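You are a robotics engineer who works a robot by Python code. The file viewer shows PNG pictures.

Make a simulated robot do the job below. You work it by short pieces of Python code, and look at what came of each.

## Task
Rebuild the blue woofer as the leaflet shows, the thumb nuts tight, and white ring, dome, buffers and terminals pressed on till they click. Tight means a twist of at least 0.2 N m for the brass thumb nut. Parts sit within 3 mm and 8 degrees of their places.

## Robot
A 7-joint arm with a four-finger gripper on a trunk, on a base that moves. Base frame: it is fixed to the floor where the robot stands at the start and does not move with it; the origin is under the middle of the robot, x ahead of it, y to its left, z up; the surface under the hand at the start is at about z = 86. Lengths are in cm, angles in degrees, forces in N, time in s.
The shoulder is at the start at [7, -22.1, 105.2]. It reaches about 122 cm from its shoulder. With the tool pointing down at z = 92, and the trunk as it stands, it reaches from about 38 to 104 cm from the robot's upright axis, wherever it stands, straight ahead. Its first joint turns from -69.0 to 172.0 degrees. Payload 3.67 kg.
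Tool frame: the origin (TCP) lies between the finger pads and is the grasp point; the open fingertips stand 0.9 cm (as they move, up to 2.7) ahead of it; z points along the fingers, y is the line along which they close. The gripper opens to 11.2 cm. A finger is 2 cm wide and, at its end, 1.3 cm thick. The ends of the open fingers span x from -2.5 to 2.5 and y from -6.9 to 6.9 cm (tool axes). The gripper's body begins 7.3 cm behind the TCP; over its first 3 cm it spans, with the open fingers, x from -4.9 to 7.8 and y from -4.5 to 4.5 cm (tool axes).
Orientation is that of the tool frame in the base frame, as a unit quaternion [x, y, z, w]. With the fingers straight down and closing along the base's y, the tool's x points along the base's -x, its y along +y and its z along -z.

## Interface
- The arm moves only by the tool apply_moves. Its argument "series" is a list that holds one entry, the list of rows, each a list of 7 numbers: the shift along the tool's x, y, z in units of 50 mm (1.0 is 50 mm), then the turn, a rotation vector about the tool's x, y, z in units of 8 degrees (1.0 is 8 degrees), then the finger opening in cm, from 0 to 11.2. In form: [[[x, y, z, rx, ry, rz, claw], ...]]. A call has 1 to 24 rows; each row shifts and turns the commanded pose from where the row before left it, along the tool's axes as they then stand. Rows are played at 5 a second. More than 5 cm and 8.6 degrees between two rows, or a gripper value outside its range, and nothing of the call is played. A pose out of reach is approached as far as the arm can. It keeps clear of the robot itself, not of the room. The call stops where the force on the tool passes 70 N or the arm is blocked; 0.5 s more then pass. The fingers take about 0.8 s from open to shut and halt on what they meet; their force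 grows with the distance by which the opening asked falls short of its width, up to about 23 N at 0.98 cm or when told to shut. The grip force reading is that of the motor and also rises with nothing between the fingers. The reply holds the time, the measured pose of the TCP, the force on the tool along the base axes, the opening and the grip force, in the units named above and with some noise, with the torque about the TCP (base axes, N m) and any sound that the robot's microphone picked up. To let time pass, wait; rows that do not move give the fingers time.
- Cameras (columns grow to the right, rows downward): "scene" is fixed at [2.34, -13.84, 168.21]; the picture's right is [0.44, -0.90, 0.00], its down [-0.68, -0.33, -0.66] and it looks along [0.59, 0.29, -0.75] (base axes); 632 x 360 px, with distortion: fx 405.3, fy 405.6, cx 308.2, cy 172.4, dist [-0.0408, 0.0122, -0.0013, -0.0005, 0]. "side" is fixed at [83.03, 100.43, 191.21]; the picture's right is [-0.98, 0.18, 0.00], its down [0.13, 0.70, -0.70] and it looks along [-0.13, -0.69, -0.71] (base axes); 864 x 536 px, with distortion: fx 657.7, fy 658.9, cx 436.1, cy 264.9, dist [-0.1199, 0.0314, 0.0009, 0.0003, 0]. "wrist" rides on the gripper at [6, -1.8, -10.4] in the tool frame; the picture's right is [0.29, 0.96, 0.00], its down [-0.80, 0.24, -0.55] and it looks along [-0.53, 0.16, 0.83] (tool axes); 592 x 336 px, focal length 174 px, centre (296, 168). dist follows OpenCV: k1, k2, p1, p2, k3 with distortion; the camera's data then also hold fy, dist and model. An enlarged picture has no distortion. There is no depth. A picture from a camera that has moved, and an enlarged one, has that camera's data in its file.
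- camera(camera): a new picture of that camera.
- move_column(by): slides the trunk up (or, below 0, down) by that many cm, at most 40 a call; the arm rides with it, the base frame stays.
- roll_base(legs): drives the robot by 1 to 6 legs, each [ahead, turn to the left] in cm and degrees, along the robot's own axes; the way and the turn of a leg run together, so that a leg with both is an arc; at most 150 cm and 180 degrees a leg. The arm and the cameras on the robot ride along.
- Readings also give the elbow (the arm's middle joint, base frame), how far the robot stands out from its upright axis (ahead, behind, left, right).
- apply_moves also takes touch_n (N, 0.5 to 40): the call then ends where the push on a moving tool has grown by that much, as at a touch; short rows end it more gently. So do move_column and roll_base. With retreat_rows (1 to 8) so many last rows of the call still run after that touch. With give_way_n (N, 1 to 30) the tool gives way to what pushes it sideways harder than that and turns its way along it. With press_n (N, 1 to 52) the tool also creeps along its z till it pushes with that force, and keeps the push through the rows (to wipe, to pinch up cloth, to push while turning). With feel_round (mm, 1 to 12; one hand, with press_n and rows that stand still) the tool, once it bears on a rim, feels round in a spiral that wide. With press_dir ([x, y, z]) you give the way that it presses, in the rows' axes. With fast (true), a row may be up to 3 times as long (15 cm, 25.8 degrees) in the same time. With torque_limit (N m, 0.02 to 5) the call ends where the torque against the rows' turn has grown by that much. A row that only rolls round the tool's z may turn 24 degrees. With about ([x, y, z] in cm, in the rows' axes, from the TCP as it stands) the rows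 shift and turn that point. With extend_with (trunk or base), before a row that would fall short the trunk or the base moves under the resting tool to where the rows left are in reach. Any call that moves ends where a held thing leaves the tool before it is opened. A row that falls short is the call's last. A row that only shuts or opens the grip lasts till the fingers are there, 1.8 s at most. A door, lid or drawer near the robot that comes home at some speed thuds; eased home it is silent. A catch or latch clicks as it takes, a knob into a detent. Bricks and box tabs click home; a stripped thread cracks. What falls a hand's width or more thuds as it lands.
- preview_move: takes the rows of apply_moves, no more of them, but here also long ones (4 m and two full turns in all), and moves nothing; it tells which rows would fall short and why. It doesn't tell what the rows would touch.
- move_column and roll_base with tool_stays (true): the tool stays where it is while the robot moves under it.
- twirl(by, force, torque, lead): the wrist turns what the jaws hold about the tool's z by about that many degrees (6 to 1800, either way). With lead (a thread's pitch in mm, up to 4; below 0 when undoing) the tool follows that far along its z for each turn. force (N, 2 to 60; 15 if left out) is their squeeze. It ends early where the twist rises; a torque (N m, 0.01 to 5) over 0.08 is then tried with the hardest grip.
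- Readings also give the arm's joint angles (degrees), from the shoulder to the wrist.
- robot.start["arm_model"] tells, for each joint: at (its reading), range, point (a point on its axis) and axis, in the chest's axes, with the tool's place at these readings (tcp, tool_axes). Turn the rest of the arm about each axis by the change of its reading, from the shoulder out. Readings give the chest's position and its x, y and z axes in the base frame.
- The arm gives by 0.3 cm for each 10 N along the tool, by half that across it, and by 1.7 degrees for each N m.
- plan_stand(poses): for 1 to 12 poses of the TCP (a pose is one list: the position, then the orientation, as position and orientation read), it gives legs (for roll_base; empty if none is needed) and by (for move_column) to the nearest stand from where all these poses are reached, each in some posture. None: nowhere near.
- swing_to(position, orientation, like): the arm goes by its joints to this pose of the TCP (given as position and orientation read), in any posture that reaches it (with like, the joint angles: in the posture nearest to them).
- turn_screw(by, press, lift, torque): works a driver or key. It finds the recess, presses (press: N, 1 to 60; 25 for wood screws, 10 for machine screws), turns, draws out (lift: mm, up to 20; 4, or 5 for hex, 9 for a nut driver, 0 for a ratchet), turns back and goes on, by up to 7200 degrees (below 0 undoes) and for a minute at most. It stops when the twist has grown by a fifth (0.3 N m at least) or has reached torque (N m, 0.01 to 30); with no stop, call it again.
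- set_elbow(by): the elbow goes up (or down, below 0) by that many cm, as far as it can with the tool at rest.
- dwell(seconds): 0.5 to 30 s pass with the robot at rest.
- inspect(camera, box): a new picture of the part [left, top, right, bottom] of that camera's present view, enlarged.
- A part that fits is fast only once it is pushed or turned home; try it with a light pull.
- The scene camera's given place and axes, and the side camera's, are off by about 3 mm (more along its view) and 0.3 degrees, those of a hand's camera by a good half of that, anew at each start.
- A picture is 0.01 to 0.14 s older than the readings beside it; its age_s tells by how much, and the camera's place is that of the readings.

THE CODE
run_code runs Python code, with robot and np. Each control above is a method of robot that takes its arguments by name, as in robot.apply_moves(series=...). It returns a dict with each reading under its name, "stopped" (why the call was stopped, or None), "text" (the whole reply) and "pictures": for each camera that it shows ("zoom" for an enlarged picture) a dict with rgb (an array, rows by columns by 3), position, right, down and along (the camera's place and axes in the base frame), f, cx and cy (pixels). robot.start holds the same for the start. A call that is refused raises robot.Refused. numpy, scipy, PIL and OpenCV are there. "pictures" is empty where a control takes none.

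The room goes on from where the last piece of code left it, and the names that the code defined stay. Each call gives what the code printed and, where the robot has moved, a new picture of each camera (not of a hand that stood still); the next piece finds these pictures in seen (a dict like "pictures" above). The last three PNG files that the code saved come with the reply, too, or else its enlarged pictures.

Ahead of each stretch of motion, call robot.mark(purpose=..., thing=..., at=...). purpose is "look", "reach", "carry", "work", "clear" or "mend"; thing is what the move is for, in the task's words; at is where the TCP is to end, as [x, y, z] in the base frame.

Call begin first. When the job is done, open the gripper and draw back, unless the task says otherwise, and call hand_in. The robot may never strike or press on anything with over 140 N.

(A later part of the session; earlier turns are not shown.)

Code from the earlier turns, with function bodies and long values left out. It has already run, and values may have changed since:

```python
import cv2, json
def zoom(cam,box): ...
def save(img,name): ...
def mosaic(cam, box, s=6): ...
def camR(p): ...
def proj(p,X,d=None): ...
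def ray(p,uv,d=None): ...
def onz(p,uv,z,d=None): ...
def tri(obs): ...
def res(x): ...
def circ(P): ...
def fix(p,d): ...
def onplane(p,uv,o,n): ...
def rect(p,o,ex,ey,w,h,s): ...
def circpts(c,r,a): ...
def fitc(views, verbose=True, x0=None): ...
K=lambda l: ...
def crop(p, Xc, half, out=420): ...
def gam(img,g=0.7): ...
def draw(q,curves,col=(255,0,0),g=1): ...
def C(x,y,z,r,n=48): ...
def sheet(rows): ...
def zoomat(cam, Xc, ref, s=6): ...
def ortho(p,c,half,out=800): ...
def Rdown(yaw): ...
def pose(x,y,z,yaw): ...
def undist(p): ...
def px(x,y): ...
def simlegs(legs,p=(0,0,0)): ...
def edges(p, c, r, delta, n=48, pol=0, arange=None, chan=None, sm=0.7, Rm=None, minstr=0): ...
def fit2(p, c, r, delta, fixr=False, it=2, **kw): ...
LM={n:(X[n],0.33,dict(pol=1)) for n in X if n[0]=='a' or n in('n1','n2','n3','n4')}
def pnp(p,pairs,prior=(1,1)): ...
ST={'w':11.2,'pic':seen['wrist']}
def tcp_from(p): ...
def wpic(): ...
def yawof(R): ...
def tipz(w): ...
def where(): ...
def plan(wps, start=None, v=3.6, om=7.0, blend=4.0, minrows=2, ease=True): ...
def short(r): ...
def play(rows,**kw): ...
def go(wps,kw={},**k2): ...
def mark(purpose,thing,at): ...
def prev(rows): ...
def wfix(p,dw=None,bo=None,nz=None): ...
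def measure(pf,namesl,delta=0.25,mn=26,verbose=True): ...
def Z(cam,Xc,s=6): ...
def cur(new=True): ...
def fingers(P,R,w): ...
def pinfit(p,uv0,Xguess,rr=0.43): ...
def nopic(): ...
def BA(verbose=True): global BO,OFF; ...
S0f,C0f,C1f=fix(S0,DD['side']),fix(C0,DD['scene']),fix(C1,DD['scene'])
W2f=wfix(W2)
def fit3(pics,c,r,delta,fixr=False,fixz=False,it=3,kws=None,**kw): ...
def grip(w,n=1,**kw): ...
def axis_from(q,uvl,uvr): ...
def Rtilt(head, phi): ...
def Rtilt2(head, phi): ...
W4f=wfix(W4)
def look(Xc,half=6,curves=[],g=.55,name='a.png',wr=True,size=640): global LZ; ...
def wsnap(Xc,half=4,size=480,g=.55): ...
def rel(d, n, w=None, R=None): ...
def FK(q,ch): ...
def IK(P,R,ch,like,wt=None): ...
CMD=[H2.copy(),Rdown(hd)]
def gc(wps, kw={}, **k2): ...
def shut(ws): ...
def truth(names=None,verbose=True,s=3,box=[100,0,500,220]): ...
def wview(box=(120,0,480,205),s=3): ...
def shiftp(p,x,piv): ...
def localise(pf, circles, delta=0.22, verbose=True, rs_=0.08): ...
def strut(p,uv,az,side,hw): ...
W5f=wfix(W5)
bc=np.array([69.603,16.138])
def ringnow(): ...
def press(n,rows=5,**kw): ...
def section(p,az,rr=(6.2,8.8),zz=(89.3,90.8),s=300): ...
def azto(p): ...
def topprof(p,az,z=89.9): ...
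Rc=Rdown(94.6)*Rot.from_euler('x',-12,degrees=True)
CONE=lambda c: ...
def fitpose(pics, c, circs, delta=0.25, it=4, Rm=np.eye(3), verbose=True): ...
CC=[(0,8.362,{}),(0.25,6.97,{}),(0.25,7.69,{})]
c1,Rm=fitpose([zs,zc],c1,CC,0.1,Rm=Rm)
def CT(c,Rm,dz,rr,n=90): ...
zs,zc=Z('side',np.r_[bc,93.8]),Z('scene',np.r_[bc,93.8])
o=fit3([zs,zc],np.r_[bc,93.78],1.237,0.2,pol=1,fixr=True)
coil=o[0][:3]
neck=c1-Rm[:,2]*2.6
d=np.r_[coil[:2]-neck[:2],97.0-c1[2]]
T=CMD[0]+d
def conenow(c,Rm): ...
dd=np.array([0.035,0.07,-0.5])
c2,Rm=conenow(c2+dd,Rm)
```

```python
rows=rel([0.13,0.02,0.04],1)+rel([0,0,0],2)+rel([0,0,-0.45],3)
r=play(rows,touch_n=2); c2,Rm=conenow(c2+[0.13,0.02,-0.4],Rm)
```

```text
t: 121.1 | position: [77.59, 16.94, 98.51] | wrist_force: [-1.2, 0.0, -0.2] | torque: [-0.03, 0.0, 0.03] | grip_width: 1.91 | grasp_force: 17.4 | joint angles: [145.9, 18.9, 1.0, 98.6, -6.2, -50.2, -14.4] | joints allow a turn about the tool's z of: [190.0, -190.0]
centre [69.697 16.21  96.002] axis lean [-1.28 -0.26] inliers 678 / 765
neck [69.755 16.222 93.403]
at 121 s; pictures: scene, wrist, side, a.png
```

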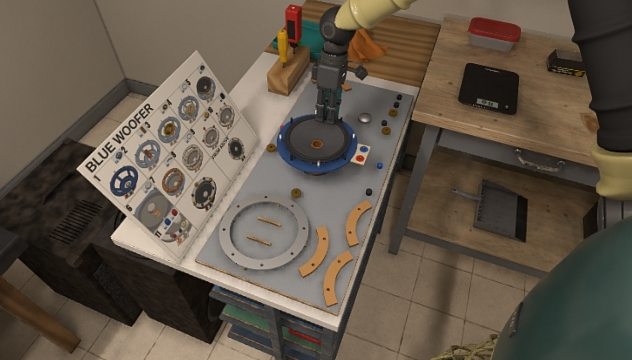

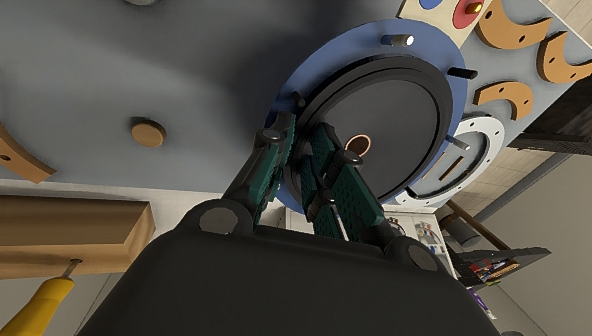

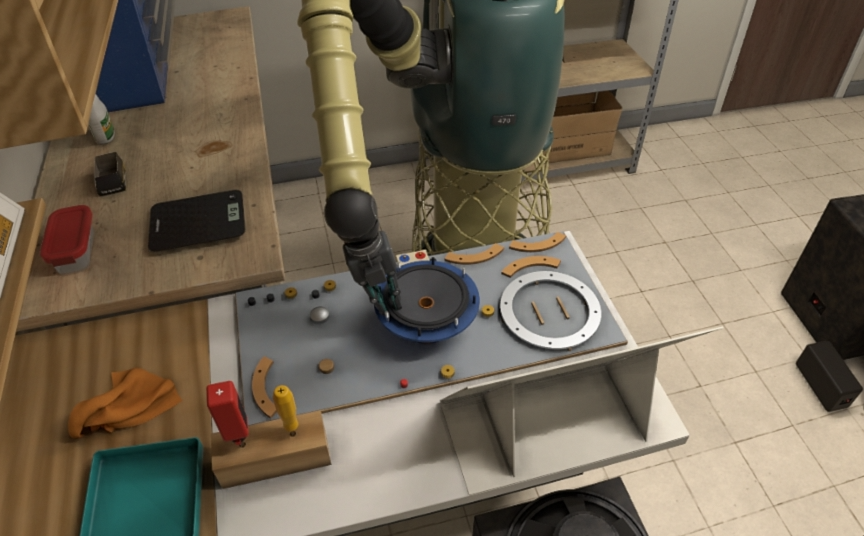

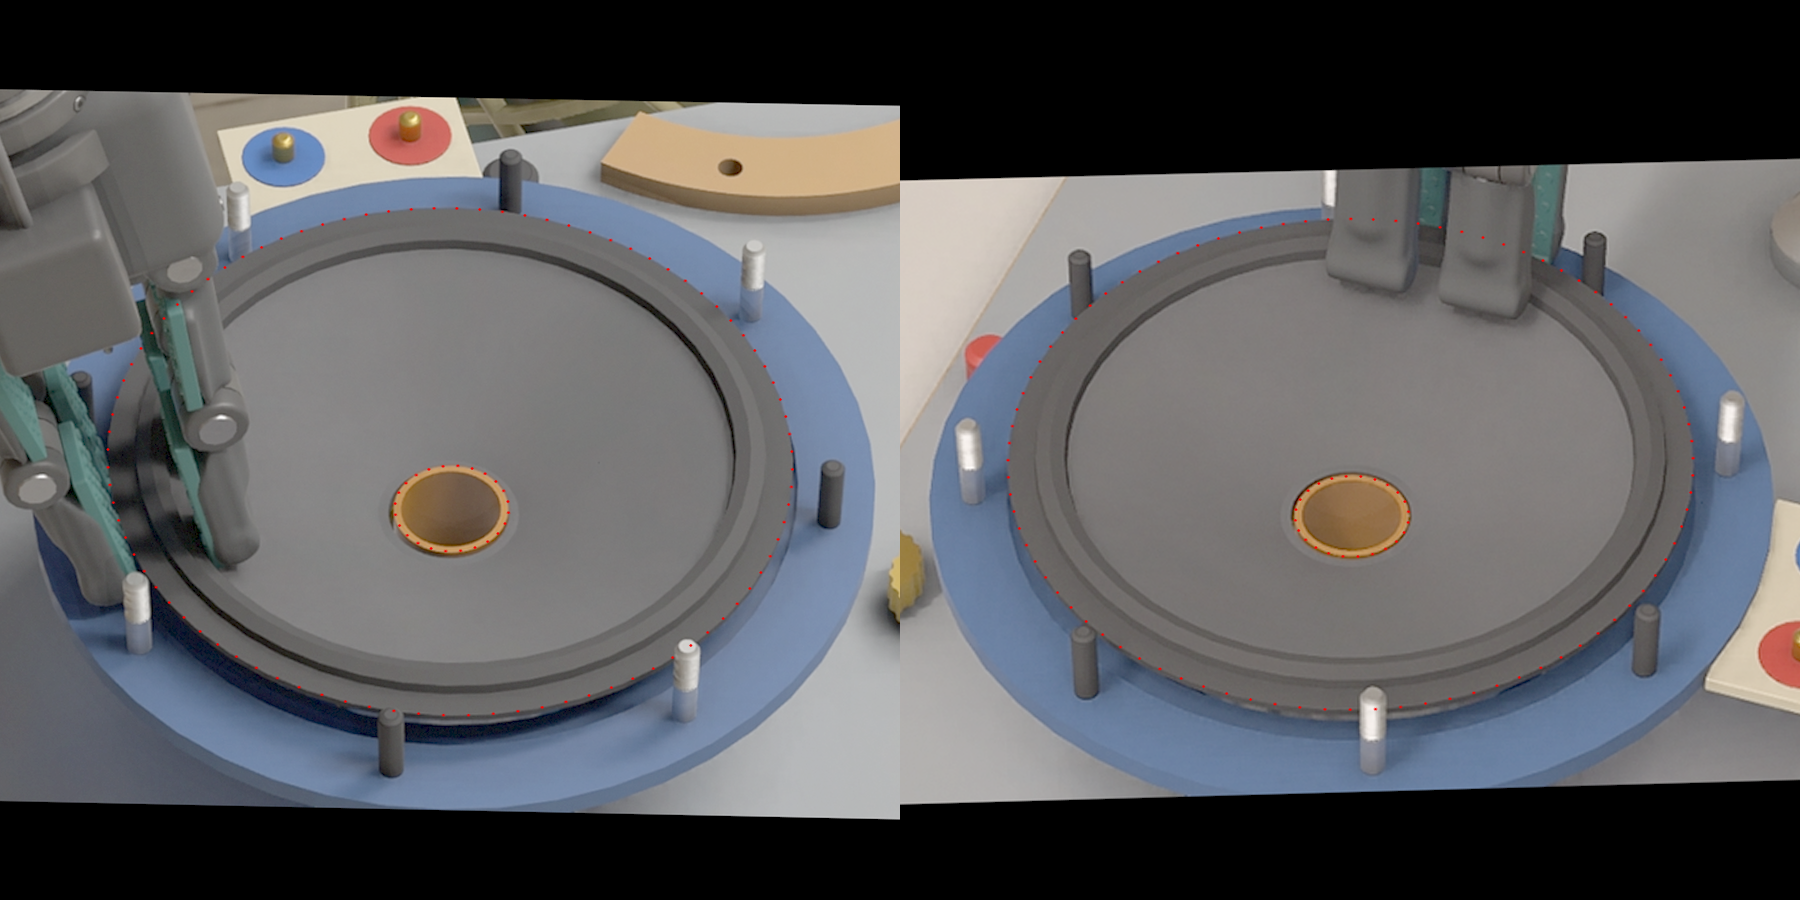

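```python
rows=rel([-0.07,-0.05,-0.1],1)+rel([0,0,-0.75],5)
r=play(rows,touch_n=2.5); c2,Rm=conenow(c2+[-0.07,-0.05,-0.5],Rm)
```

```text
t: 122.7 | position: [77.61, 17.0, 97.96] | wrist_force: [-0.2, -0.6, 0.8] | torque: [0.02, -0.04, -0.01] | grip_width: 1.91 | grasp_force: 17.2 | joint angles: [145.6, 18.9, 1.1, 98.9, -6.3, -49.6, -14.4] | joints allow a turn about the tool's z of: [190.0, -190.0] | stopped in row 5: the force on the tool changed by as much as was asked; the commanded pose now lies on the row's line, as far along as the tool got
centre [69.653 16.171 95.473] axis lean [-1.33 -0.31] inliers 666 / 771
neck [69.713 16.184 92.874]
at 123 s; pictures: scene, wrist, side, a.png
```

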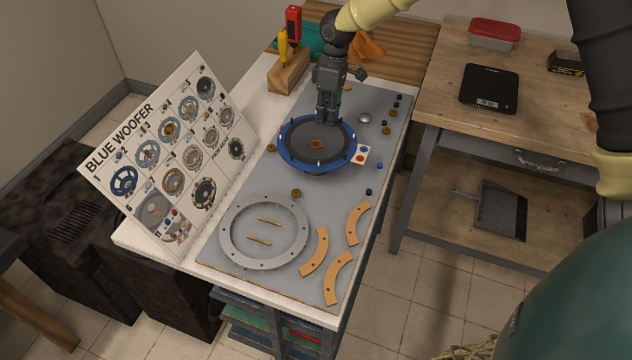

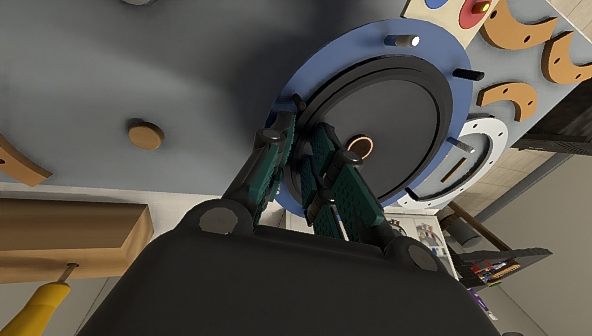

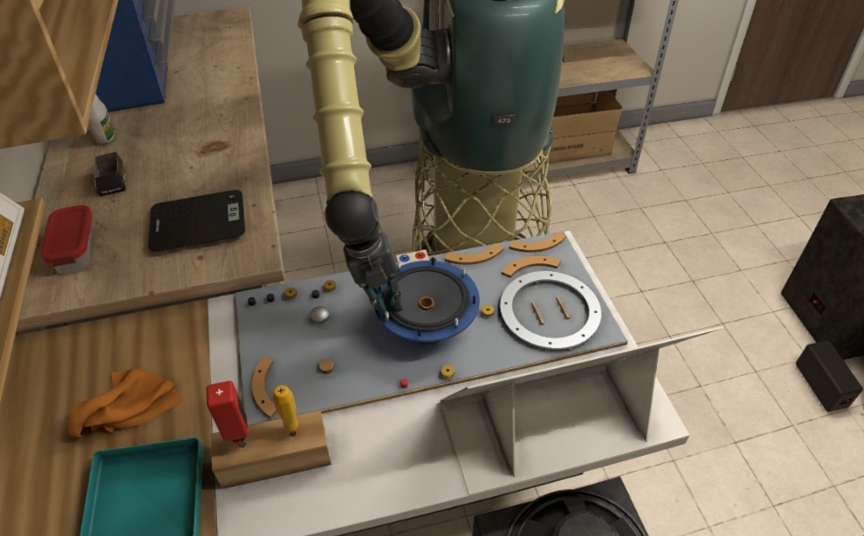

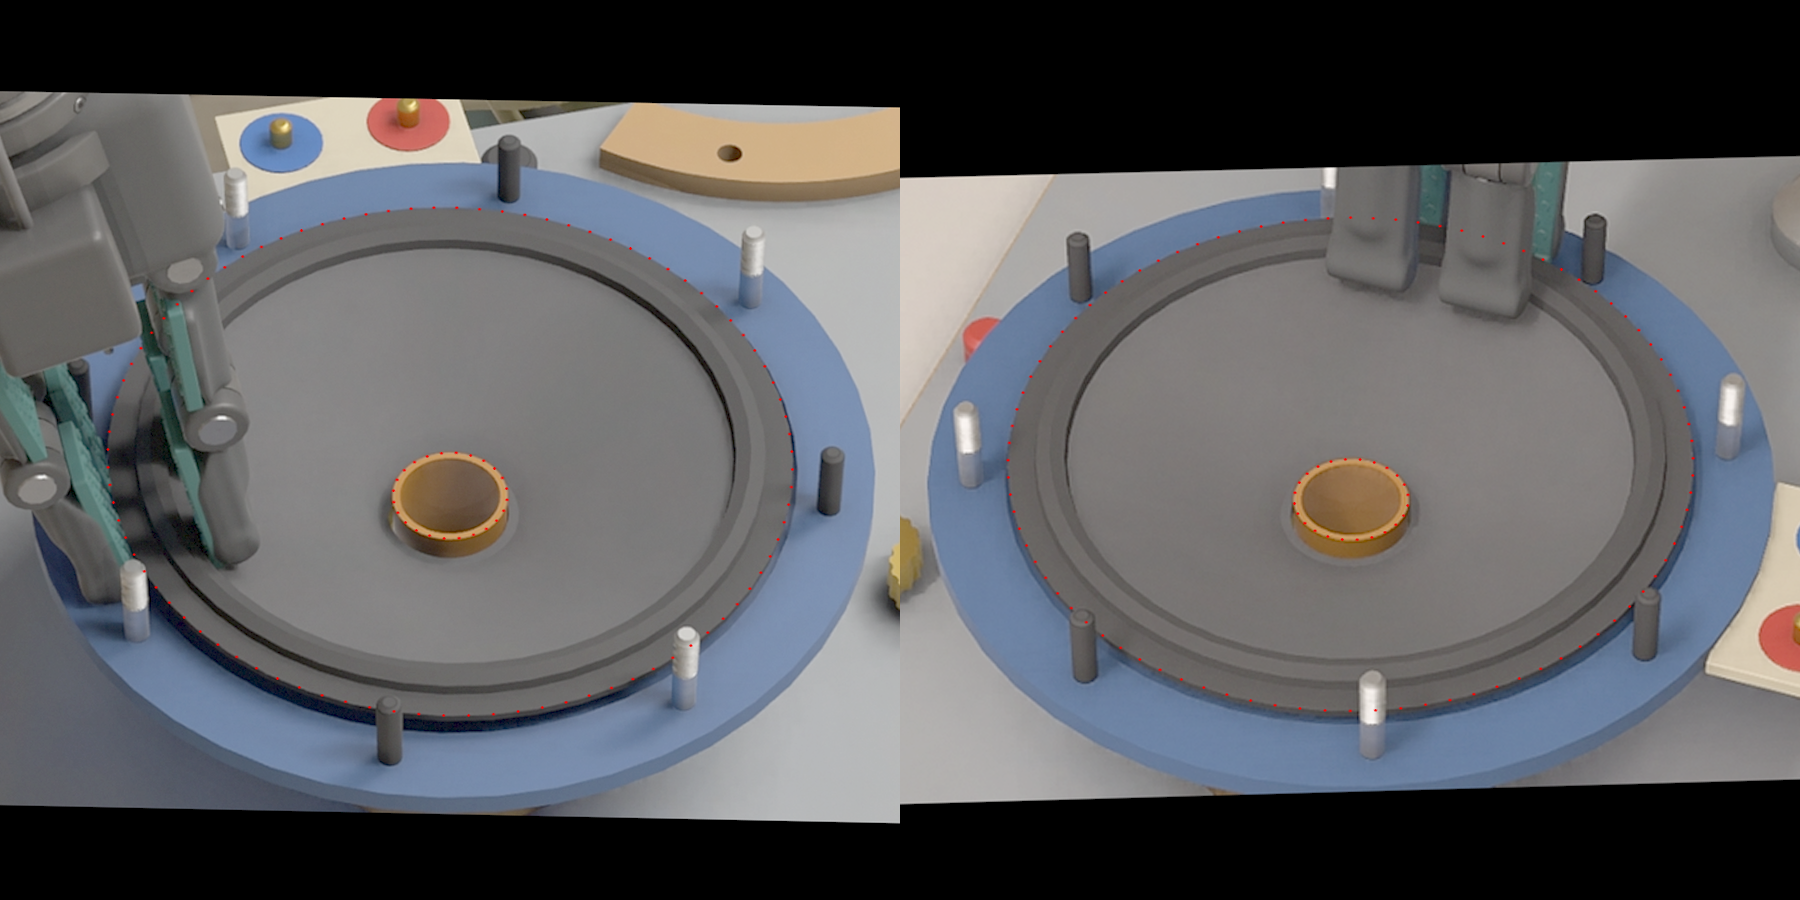

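```python
mark('clear','cone',cur()[0])
r=play(rel([-0.03,-0.02,0.08],1,w=1.85)+[[0,0,0,0,0,0,2.7],[0,0,0,0,0,0,2.7]]); c2,Rm=conenow(np.r_[bc,95.0],np.eye(3))
```

```text
t: 123.6 | position: [77.59, 16.84, 98.22] | wrist_force: [-0.3, 0.3, 1.1] | mean force: [0.49, 0.33, 1.36] | torque: [0.03, -0.06, 0.04] | grip_width: 2.61 | grasp_force: 0.0 | joint angles: [145.7, 18.8, 1.0, 99.0, -6.3, -49.6, -14.4] | joints allow a turn about the tool's z of: [190.0, -190.0]
centre [69.564 16.199 95.041] axis lean [-0.58  0.38] inliers 271 / 562
neck [69.59  16.182 92.441]
at 124 s; pictures: scene, wrist, side, a.png
```

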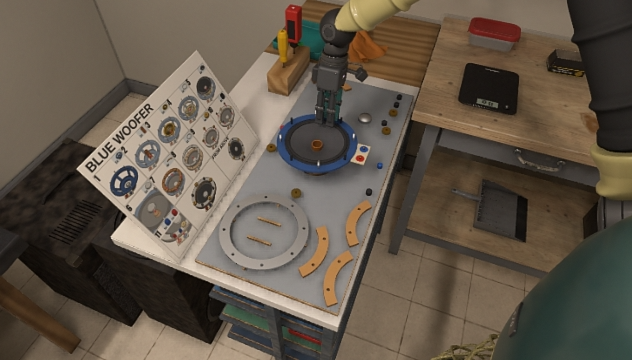

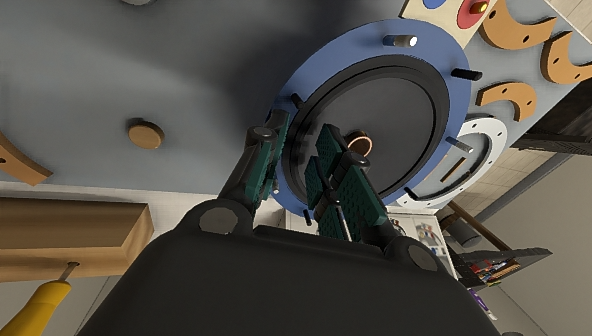

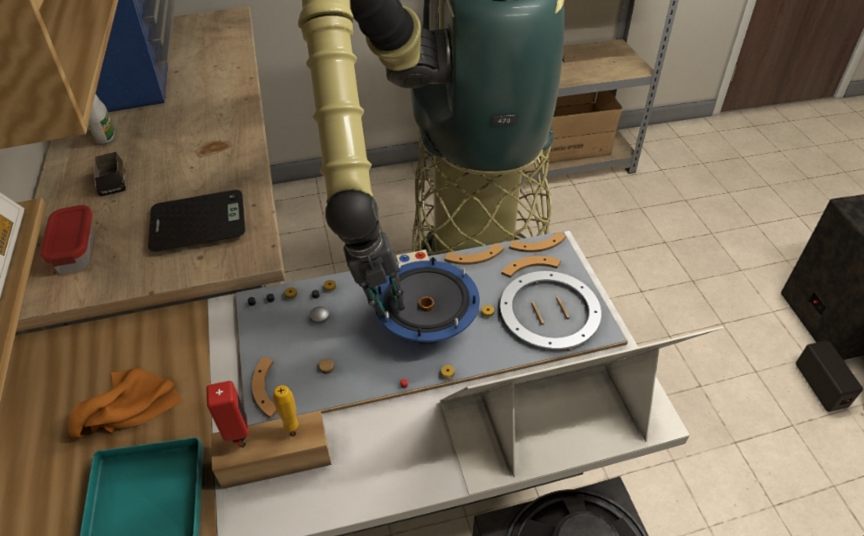

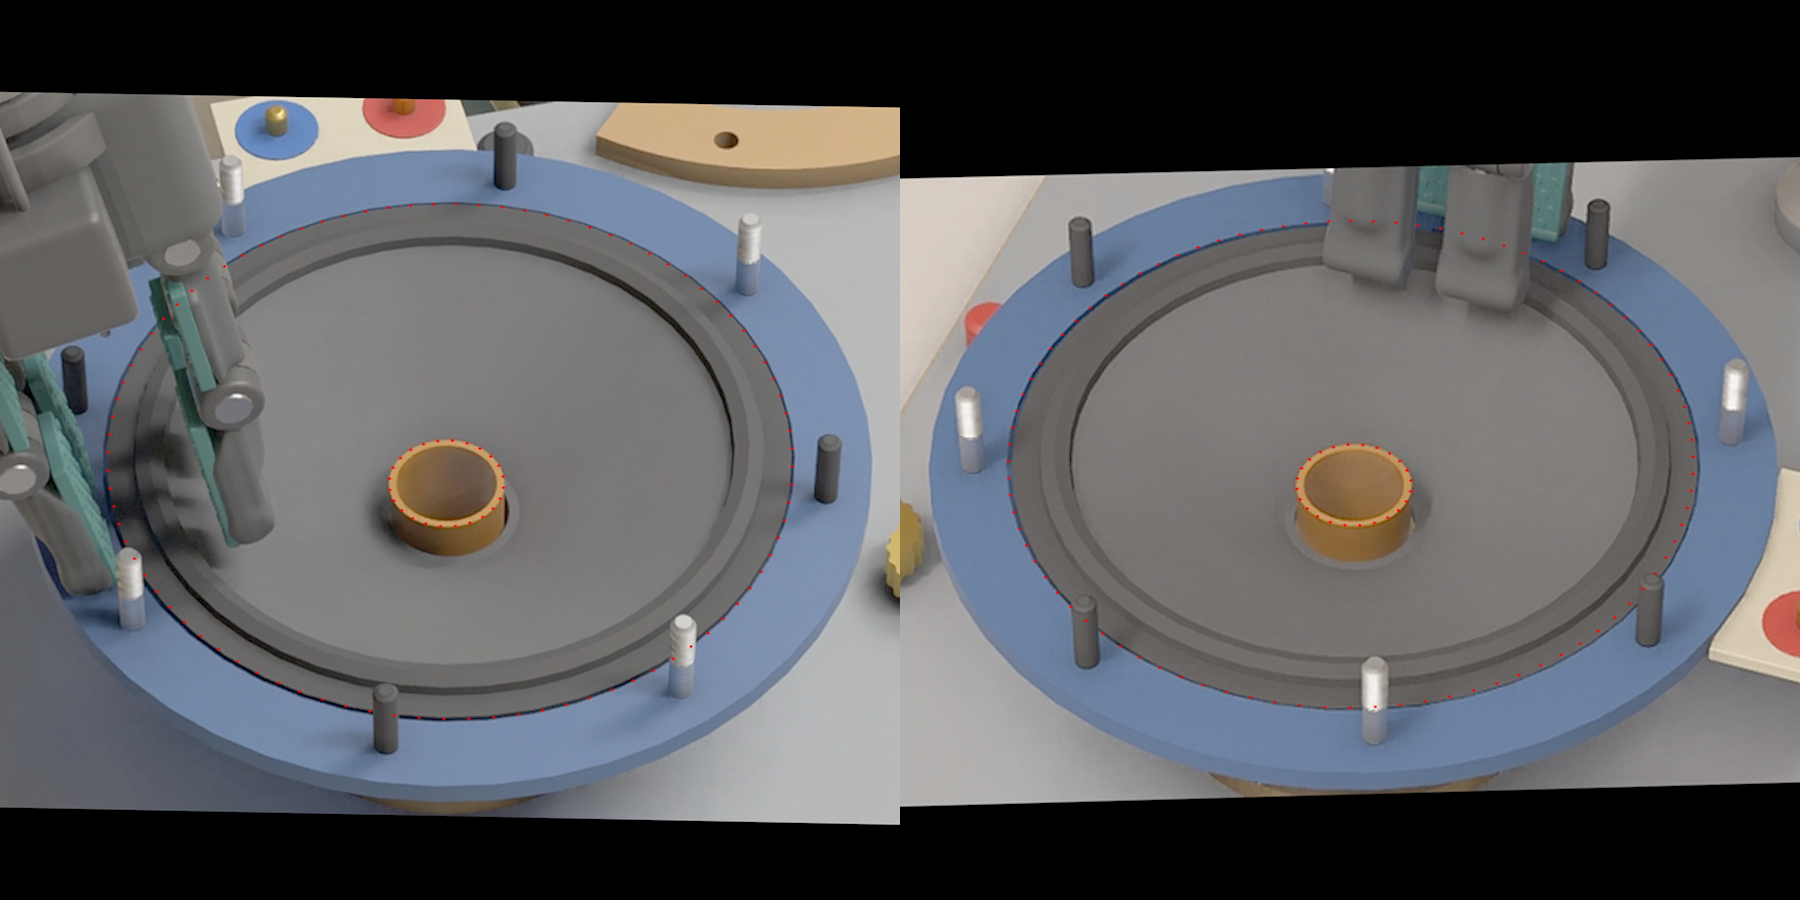

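```python
zs,zc=Z('side',np.r_[bc,95]),Z('scene',np.r_[bc,95])
c2,Rm=fitpose([zs,zc],np.r_[bc,94.99],CC[1:]+[(0.41,7.32,{})],0.08)
o=fit3([zs,zc],np.r_[bc,93.78],1.237,0.2,pol=1,fixr=True); print('coil',o); coil=o[0][:3]
print('neck top',fit3([zs,zc],np.r_[bc,92.7],1.72,0.1))
dm=fit3([S0f,C1f,W5f,W2f],(91.05,10.35,88.0),2.0,0.15,n=60,kws=[dict(arange=(20,170)),dict(arange=(120,270)),dict(arange=(160,320)),dict(arange=(140,290))]); print('dome',dm)
dmc=dm[0][:3]
a=np.radians(np.degrees(np.arctan2(*(W4f['position'][:2]-dmc[:2])[::-1]))+90); e_=np.array([np.cos(a),np.sin(a),0])
im=gam(rect(W4f,np.r_[dmc[:2],89.5]-2.5*e_,e_,np.array([0,0,-1.]),5,3,200),.6).copy()
for j in range(0,31): cv2.line(im,(0,j*20),(30 if j%5==0 else 12,j*20),(255,0,0),1)
for j in range(0,51): cv2.line(im,(j*20,0),(j*20,30 if j%5==0 else 12),(255,0,0),1)
save(im,'a.png')
save(np.hstack([draw(crop(p,dmc,3,500),[C(*dmc,dm[0][3],40),C(*dmc[:2],87.15,dm[0][3],40)]) for p in(S0f,C1f,W5f)]),'b.png')
```

```text
centre [69.584 16.092 94.962] axis lean [0.06 0.02] inliers 643 / 734
coil (array([69.651, 16.145, 93.784,  1.237]), 0.002, 98)
neck top (array([69.582, 16.094, 92.681,  1.744]), 0.008, 51)
dome (array([91.112, 10.323, 88.144,  1.983]), 0.015, 171)
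at 124 s; pictures: a.png, b.png
```

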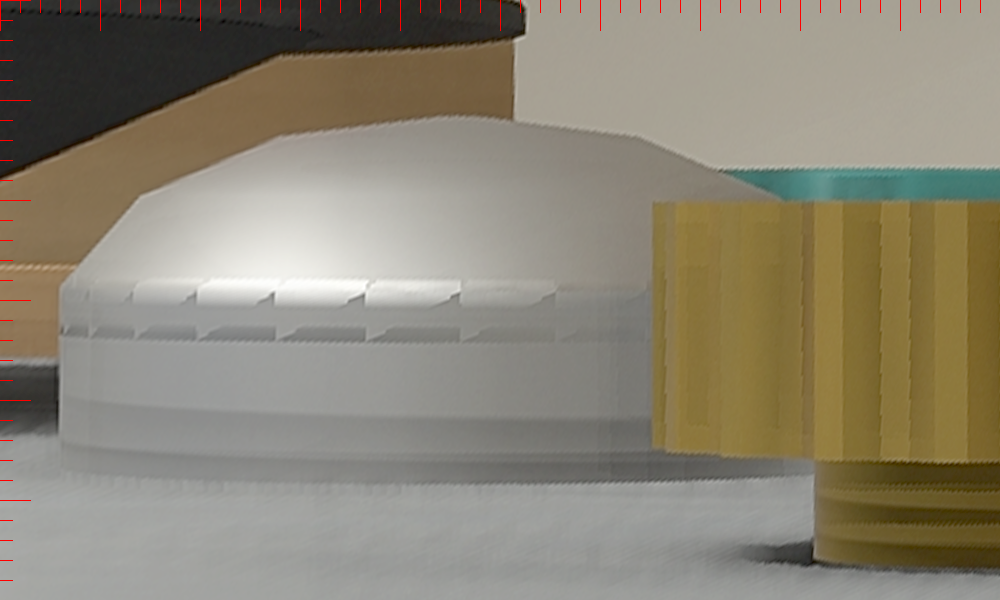

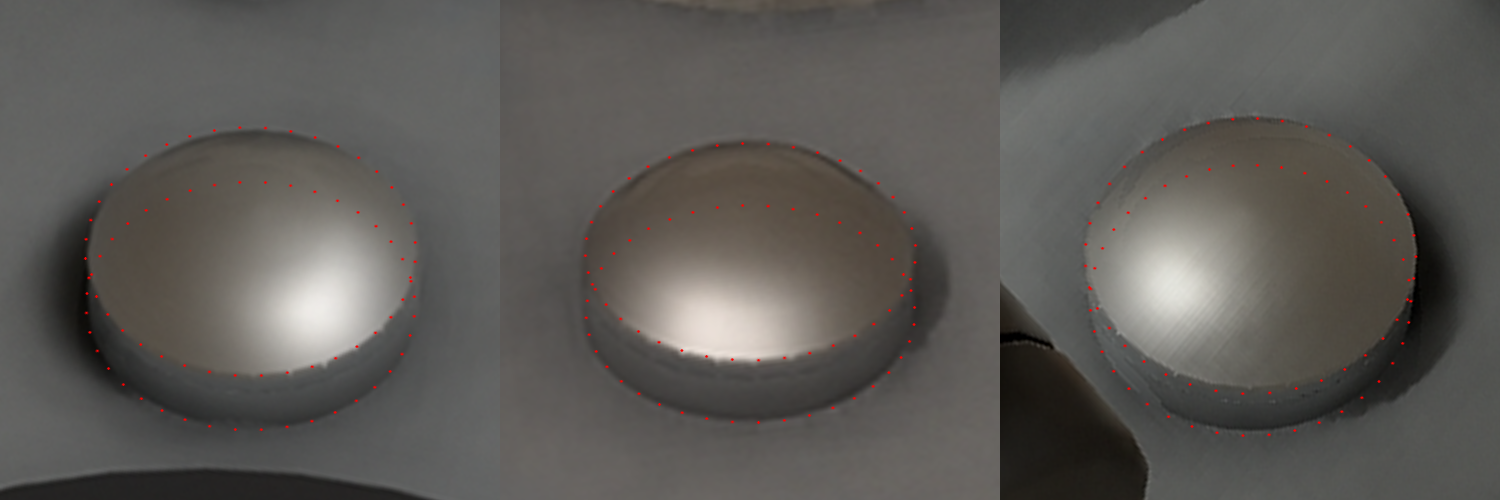

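```python
def still(n=3,w=None): return [[0,0,0,0,0,0,float(ST['w'] if w is None else w)] for i in range(n)]
dmc=np.array([91.11,10.33,88.09])
CMD[0]=np.array([77.50,16.80,98.1]); CMD[1]=Rc
g=np.r_[dmc[:2],87.75+2.665]
mark('reach','dome',g)
gc([(CMD[0]+[0.3,0,4.2],None,2.7),((86,12.5,102),94.6,5.2),(g+[0,0,5],None,5.2),(g+[0,0,1.4],None,5.2)],v=3.2,blend=2.5)
gc([(g,None,5.2)],v=0.35,ease=False); where()
LOC=[(LM[n][0],LM[n][1],LM[n][2]) for n in('a4a','a4b','n3','n4','dr','db')]
pf=wview((100,0,520,240),3); pq,Pt,Rt=localise(pf,LOC); print('err',Pt-g)
save(draw(crop(pq,dmc,5,900),[C(*dmc,1.98,40)]+fingers(Pt,Rt,5.2),g=.6),'b.png')
look(dmc,4,[C(*dmc,1.98,40)]+fingers(Pt,Rt,5.2),wr=False)
```

```text
t: 126.2 | position: [91.15, 10.21, 91.76] | wrist_force: [0.1, 0.3, -0.1] | torque: [-0.03, 0.01, 0.01] | grip_width: 5.2 | grasp_force: 0.0 | joint angles: [146.0, 20.2, -11.3, 104.8, -16.0, -38.8, -17.4] | joints allow a turn about the tool's z of: [250.0, -190.0]
t: 127.5 | position: [91.16, 10.32, 90.4] | wrist_force: [-0.1, -0.4, -0.9] | torque: [-0.01, 0.0, 0.0] | grip_width: 5.2 | grasp_force: 0.0 | joint angles: [144.8, 20.3, -11.1, 104.6, -16.0, -37.7, -17.3] | joints allow a turn about the tool's z of: [250.0, -190.0]
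TCP(map) [91.079 10.293 90.306] yaw 94.76 lean [-0.02 -0.3 ]
true TCP [91.054 10.328 90.522] yaw 94.75 lean [-0.01 -0.29] corr [-0.025  0.036  0.216] [ 0.012 -0.013 -0.011] inliers 68 / 68
err [-0.056 -0.002  0.107]
at 128 s; pictures: scene, wrist, side, b.png, a.png
```

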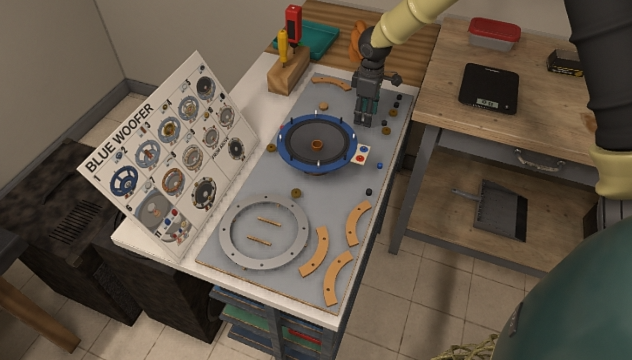

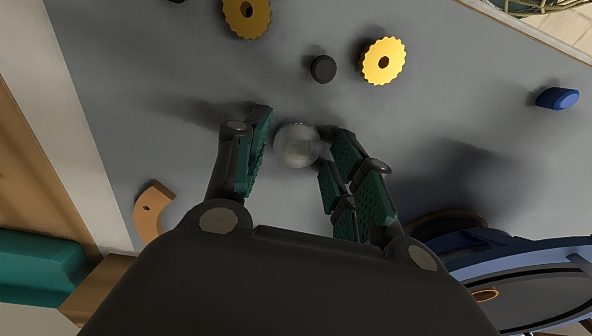

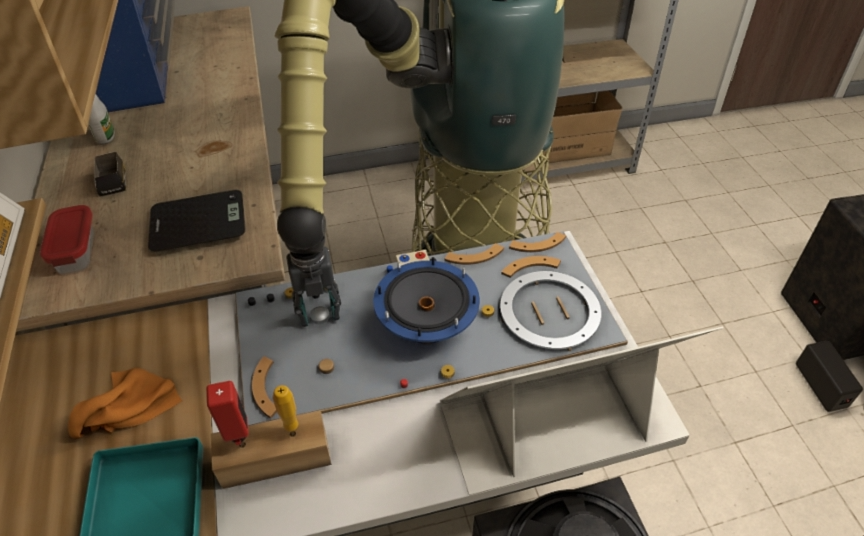

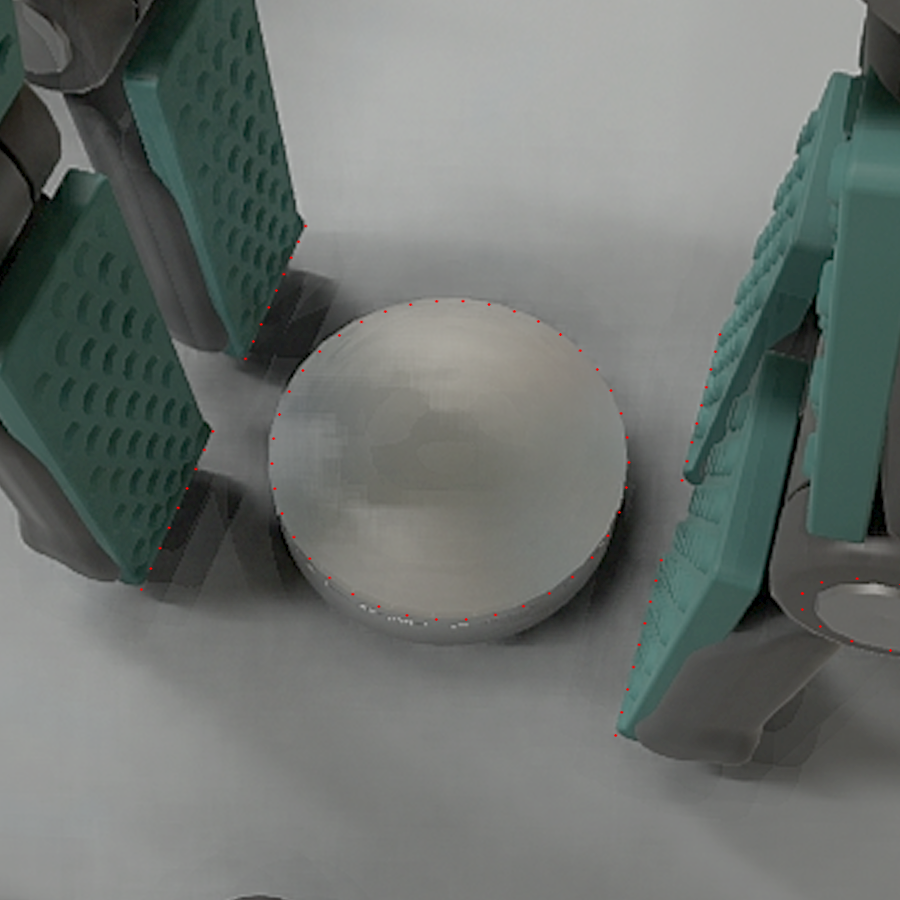

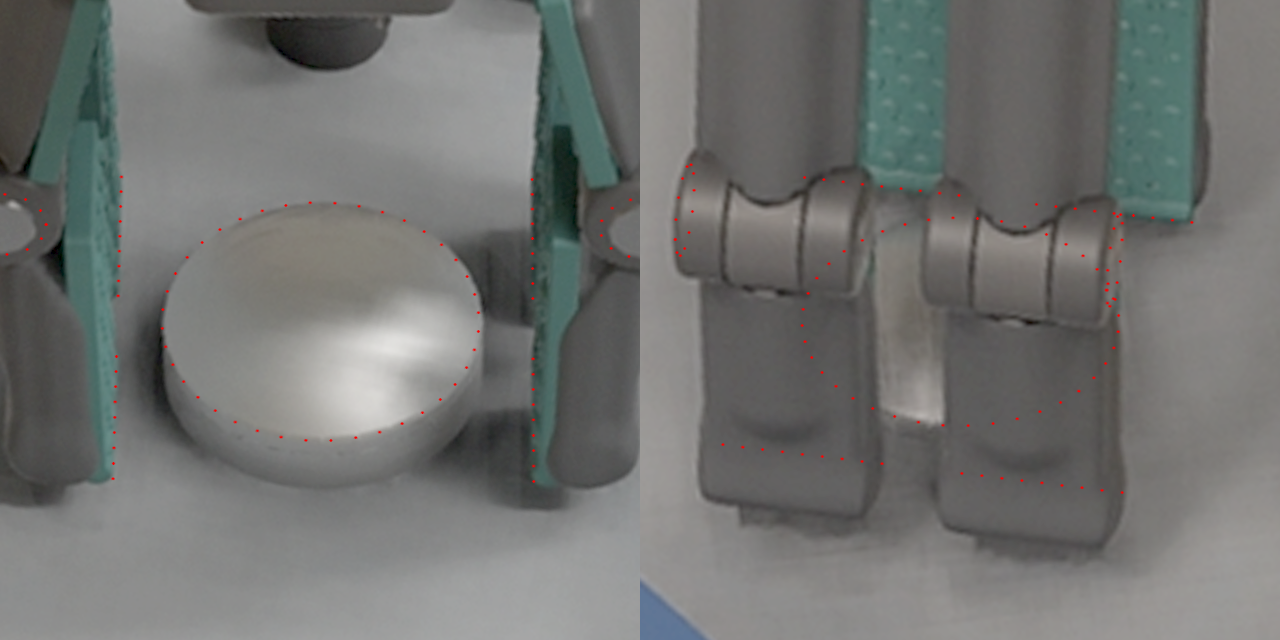

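```python
CMD[0]=CMD[0]+[0,0,0.11]
gc([(g,None,4.5)],v=0.2,minrows=2,ease=False)
r=shut([4.1,3.75,3.4]); 
if r['grasp_force']>3: r=shut([3.0])
where(); pf=wview((100,0,520,240),3); pq,Pt,Rt=localise(pf,LOC)
o=fit3([pq],dmc,1.98,0.12,n=60,fixr=True); dt=Rt.inv().apply(o[0][:3]-Pt); print(o,dt)
look(dmc,4,[C(*dmc,1.98,40)]+fingers(Pt,Rt,r['grip_width']))
```

```text
t: 128.3 | position: [91.15, 10.52, 90.31] | wrist_force: [-0.2, -0.4, -0.2] | torque: [0.0, -0.01, 0.02] | grip_width: 4.48 | grasp_force: 0.0 | joint angles: [144.6, 20.3, -11.1, 104.6, -16.0, -37.6, -17.4] | joints allow a turn about the tool's z of: [250.0, -190.0]
t: 129.4 | position: [91.12, 10.49, 90.36] | wrist_force: [0.3, -0.8, 0.2] | mean force: [0.18, 0.21, 0.55] | torque: [0.02, 0.01, 0.0] | grip_width: 3.81 | grasp_force: 8.4 | joint angles: [144.7, 20.2, -11.1, 104.8, -16.0, -37.3, -17.3] | joints allow a turn about the tool's z of: [250.0, -190.0]
t: 130.2 | position: [91.13, 10.49, 90.36] | wrist_force: [1.2, -0.1, 2.1] | mean force: [-0.12, 0.33, 1.31] | torque: [0.01, -0.04, 0.03] | grip_width: 3.81 | grasp_force: 13.2 | joint angles: [144.7, 20.2, -11.1, 104.8, -16.0, -37.3, -17.3] | joints allow a turn about the tool's z of: [250.0, -190.0]
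TCP(map) [91.12  10.359 90.413] yaw 94.72 lean [ 0.18 -0.06]
true TCP [91.054 10.298 90.378] yaw 94.77 lean [ 0.16 -0.1 ] corr [-0.066 -0.061 -0.034] [-0.04   0.024  0.05 ] inliers 68 / 68
(array([91.065, 10.296, 88.141,  1.98 ]), 0.004, 52) [-0.001 -0.006  2.237]
at 130 s; pictures: scene, wrist, side, a.png
```

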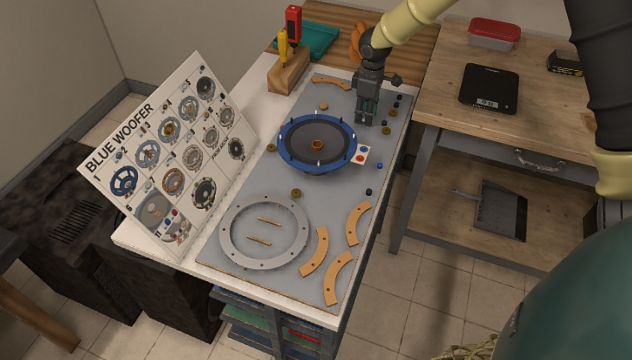

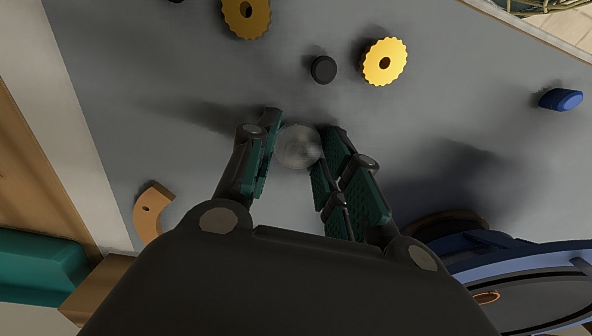

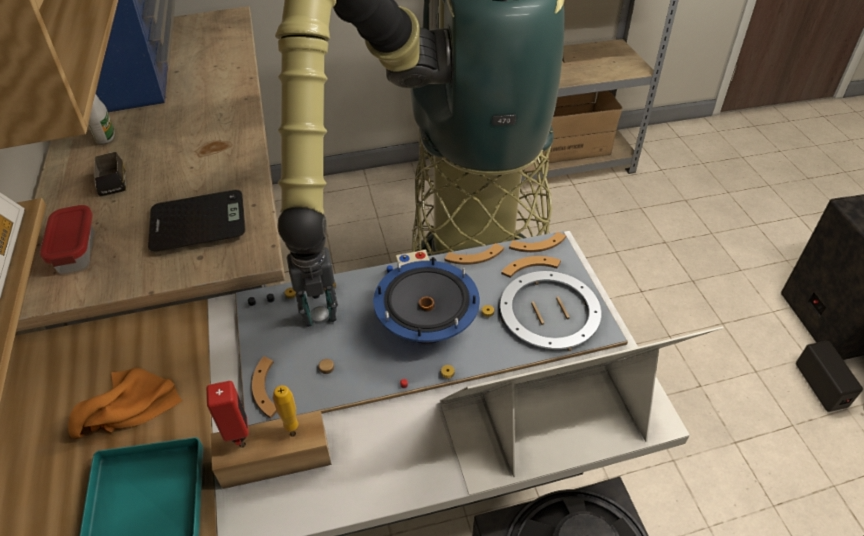

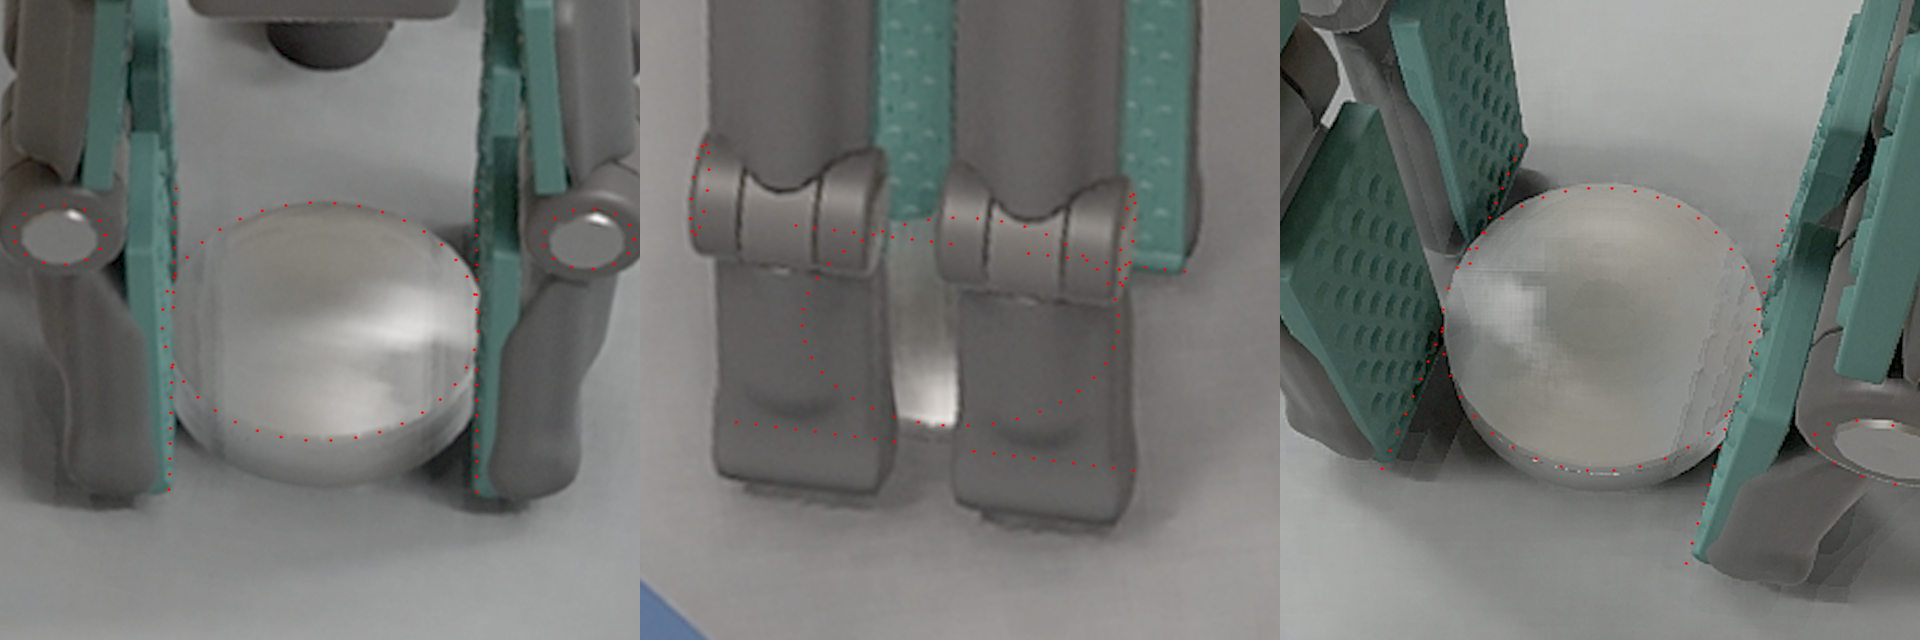

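```python
CMD[0]=np.array([91.07,10.31,90.39])
T=np.r_[coil[:2],97.35]
mark('carry','dome',T)
gc([(CMD[0]+[0,0,11.8],None,None),(T+[0,0,4.8],None,None),(T+[0,0,1.0],None,None)],v=2.8,blend=3)
rows=plan([(T,None,None)],start=tuple(CMD),v=0.25,ease=False)+still(3); play(rows); CMD[0]=T.copy(); where()
BASK2=[(np.r_[bc,94.985],10.357,{}),(np.r_[69.584,16.092,95.21],6.97,{}),(np.r_[69.584,16.092,95.21],7.69,{})]
pf=wview((100,0,520,240),3); pq,Pt,Rt=localise(pf,BASK2); print('err',Pt-T)
dc=Pt+Rt.apply([0,0,2.25]); print(fit3([pq],dc,1.98,0.12,n=60,fixr=True))
look(dc-[0,0,1],4,[C(*dc,1.98,40),C(*coil,1.41,24)])
```

```text
t: 133.9 | position: [69.69, 16.1, 98.21] | wrist_force: [-0.6, 0.0, 0.2] | torque: [0.0, 0.03, 0.02] | grip_width: 3.81 | grasp_force: 13.4 | joint angles: [147.4, 4.8, 1.5, 104.3, -7.2, -43.4, -5.3] | joints allow a turn about the tool's z of: [90.0, -210.0]
t: 135.3 | position: [69.77, 16.14, 97.13] | wrist_force: [0.2, 0.5, 0.4] | mean force: [-0.14, 0.29, -0.03] | torque: [-0.01, 0.02, 0.0] | grip_width: 3.81 | grasp_force: 14.2 | joint angles: [146.6, 4.8, 1.5, 104.4, -7.2, -42.5, -5.2] | joints allow a turn about the tool's z of: [90.0, -210.0]
TCP(map) [69.536 16.238 97.239] yaw 94.74 lean [ 0.08 -0.13]
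true TCP [69.665 16.145 97.276] yaw 94.75 lean [-0.04  0.01] corr [ 0.128 -0.093  0.038] [0.133 0.116 0.002] inliers 267 / 316
err [ 0.013 -0.    -0.074]
(array([69.671, 16.15 , 95.044,  1.98 ]), 0.004, 48)
at 135 s; pictures: scene, wrist, side, a.png
```

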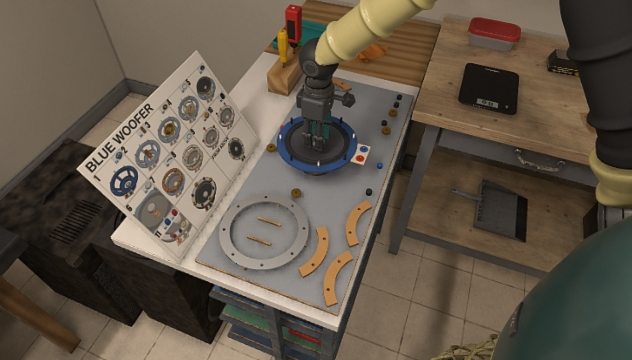

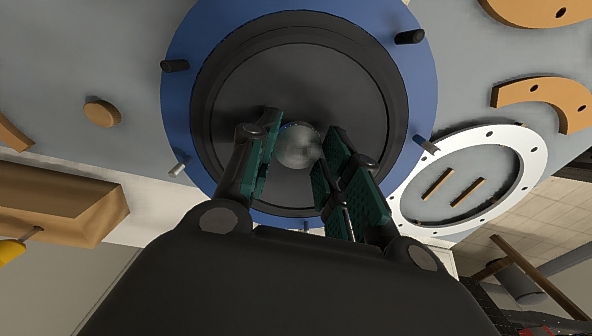

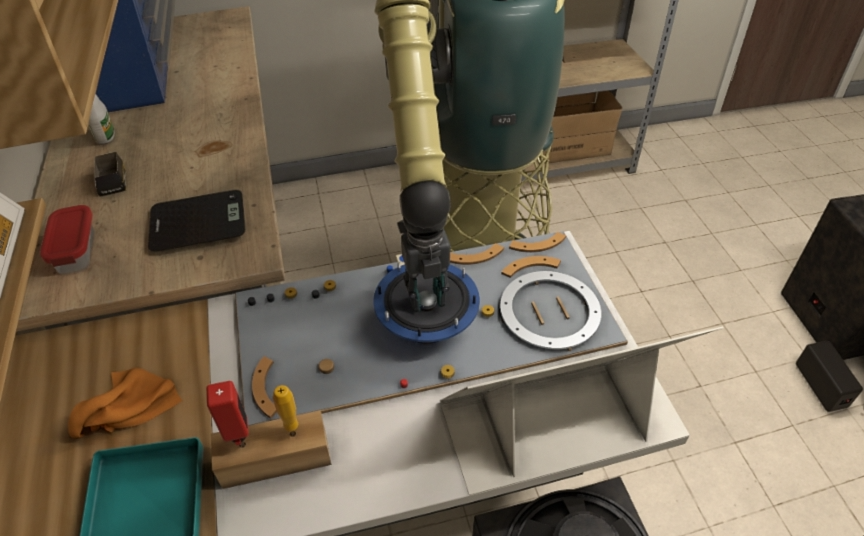

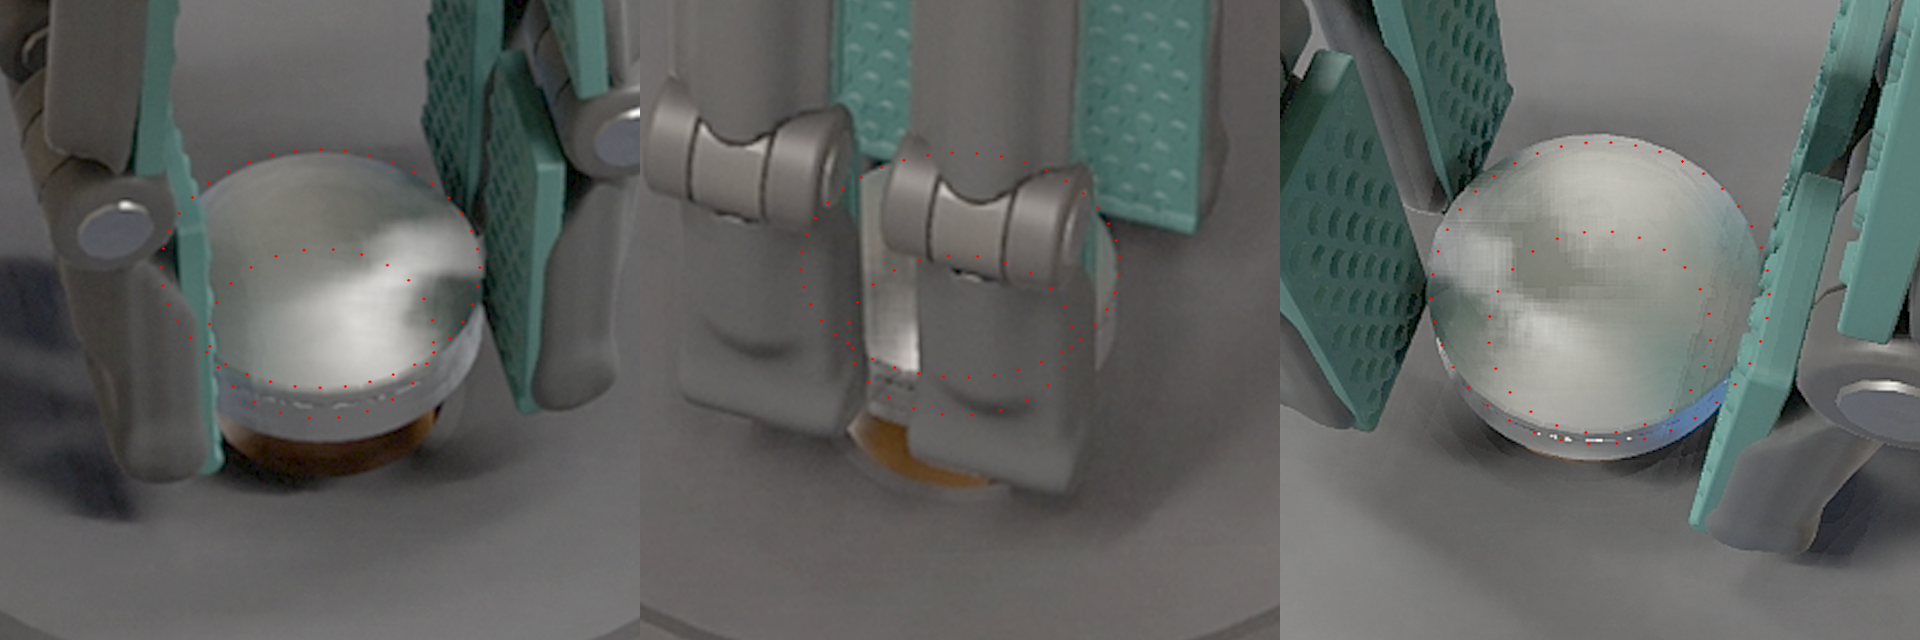

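```python
mark('work','dome',T-[0,0,1])
r=play(rel([-0.01,0,-1.2],8),touch_n=3); where()
pf=wview((100,0,520,240),3); pq,Pt,Rt=localise(pf,BASK2)
dc=Pt+Rt.apply([0,0,2.25]); print(fit3([pq],dc,1.98,0.12,n=60,fixr=True))
look(dc-[0,0,1],4,[C(*dc,1.98,40)])
```

```text
t: 137.7 | position: [69.71, 16.22, 96.21] | wrist_force: [1.0, 0.3, 0.9] | torque: [0.02, -0.05, -0.01] | grip_width: 3.81 | grasp_force: 13.6 | joint angles: [146.0, 4.7, 1.4, 104.7, -7.3, -41.6, -5.2] | joints allow a turn about the tool's z of: [90.0, -210.0] | heard: snap | stopped in row 8: the force on the tool changed by as much as was asked; the commanded pose now lies on the row's line, as far along as the tool got
TCP(map) [69.588 16.223 96.293] yaw 94.83 lean [ 0.08 -0.08]
true TCP [69.62  16.039 96.347] yaw 94.83 lean [0.26 0.13] corr [ 0.032 -0.184  0.054] [ 0.21  -0.175 -0.003] inliers 235 / 299
(array([69.642, 16.042, 94.128,  1.98 ]), 0.004, 50)
at 138 s; pictures: scene, wrist, side, a.png
```

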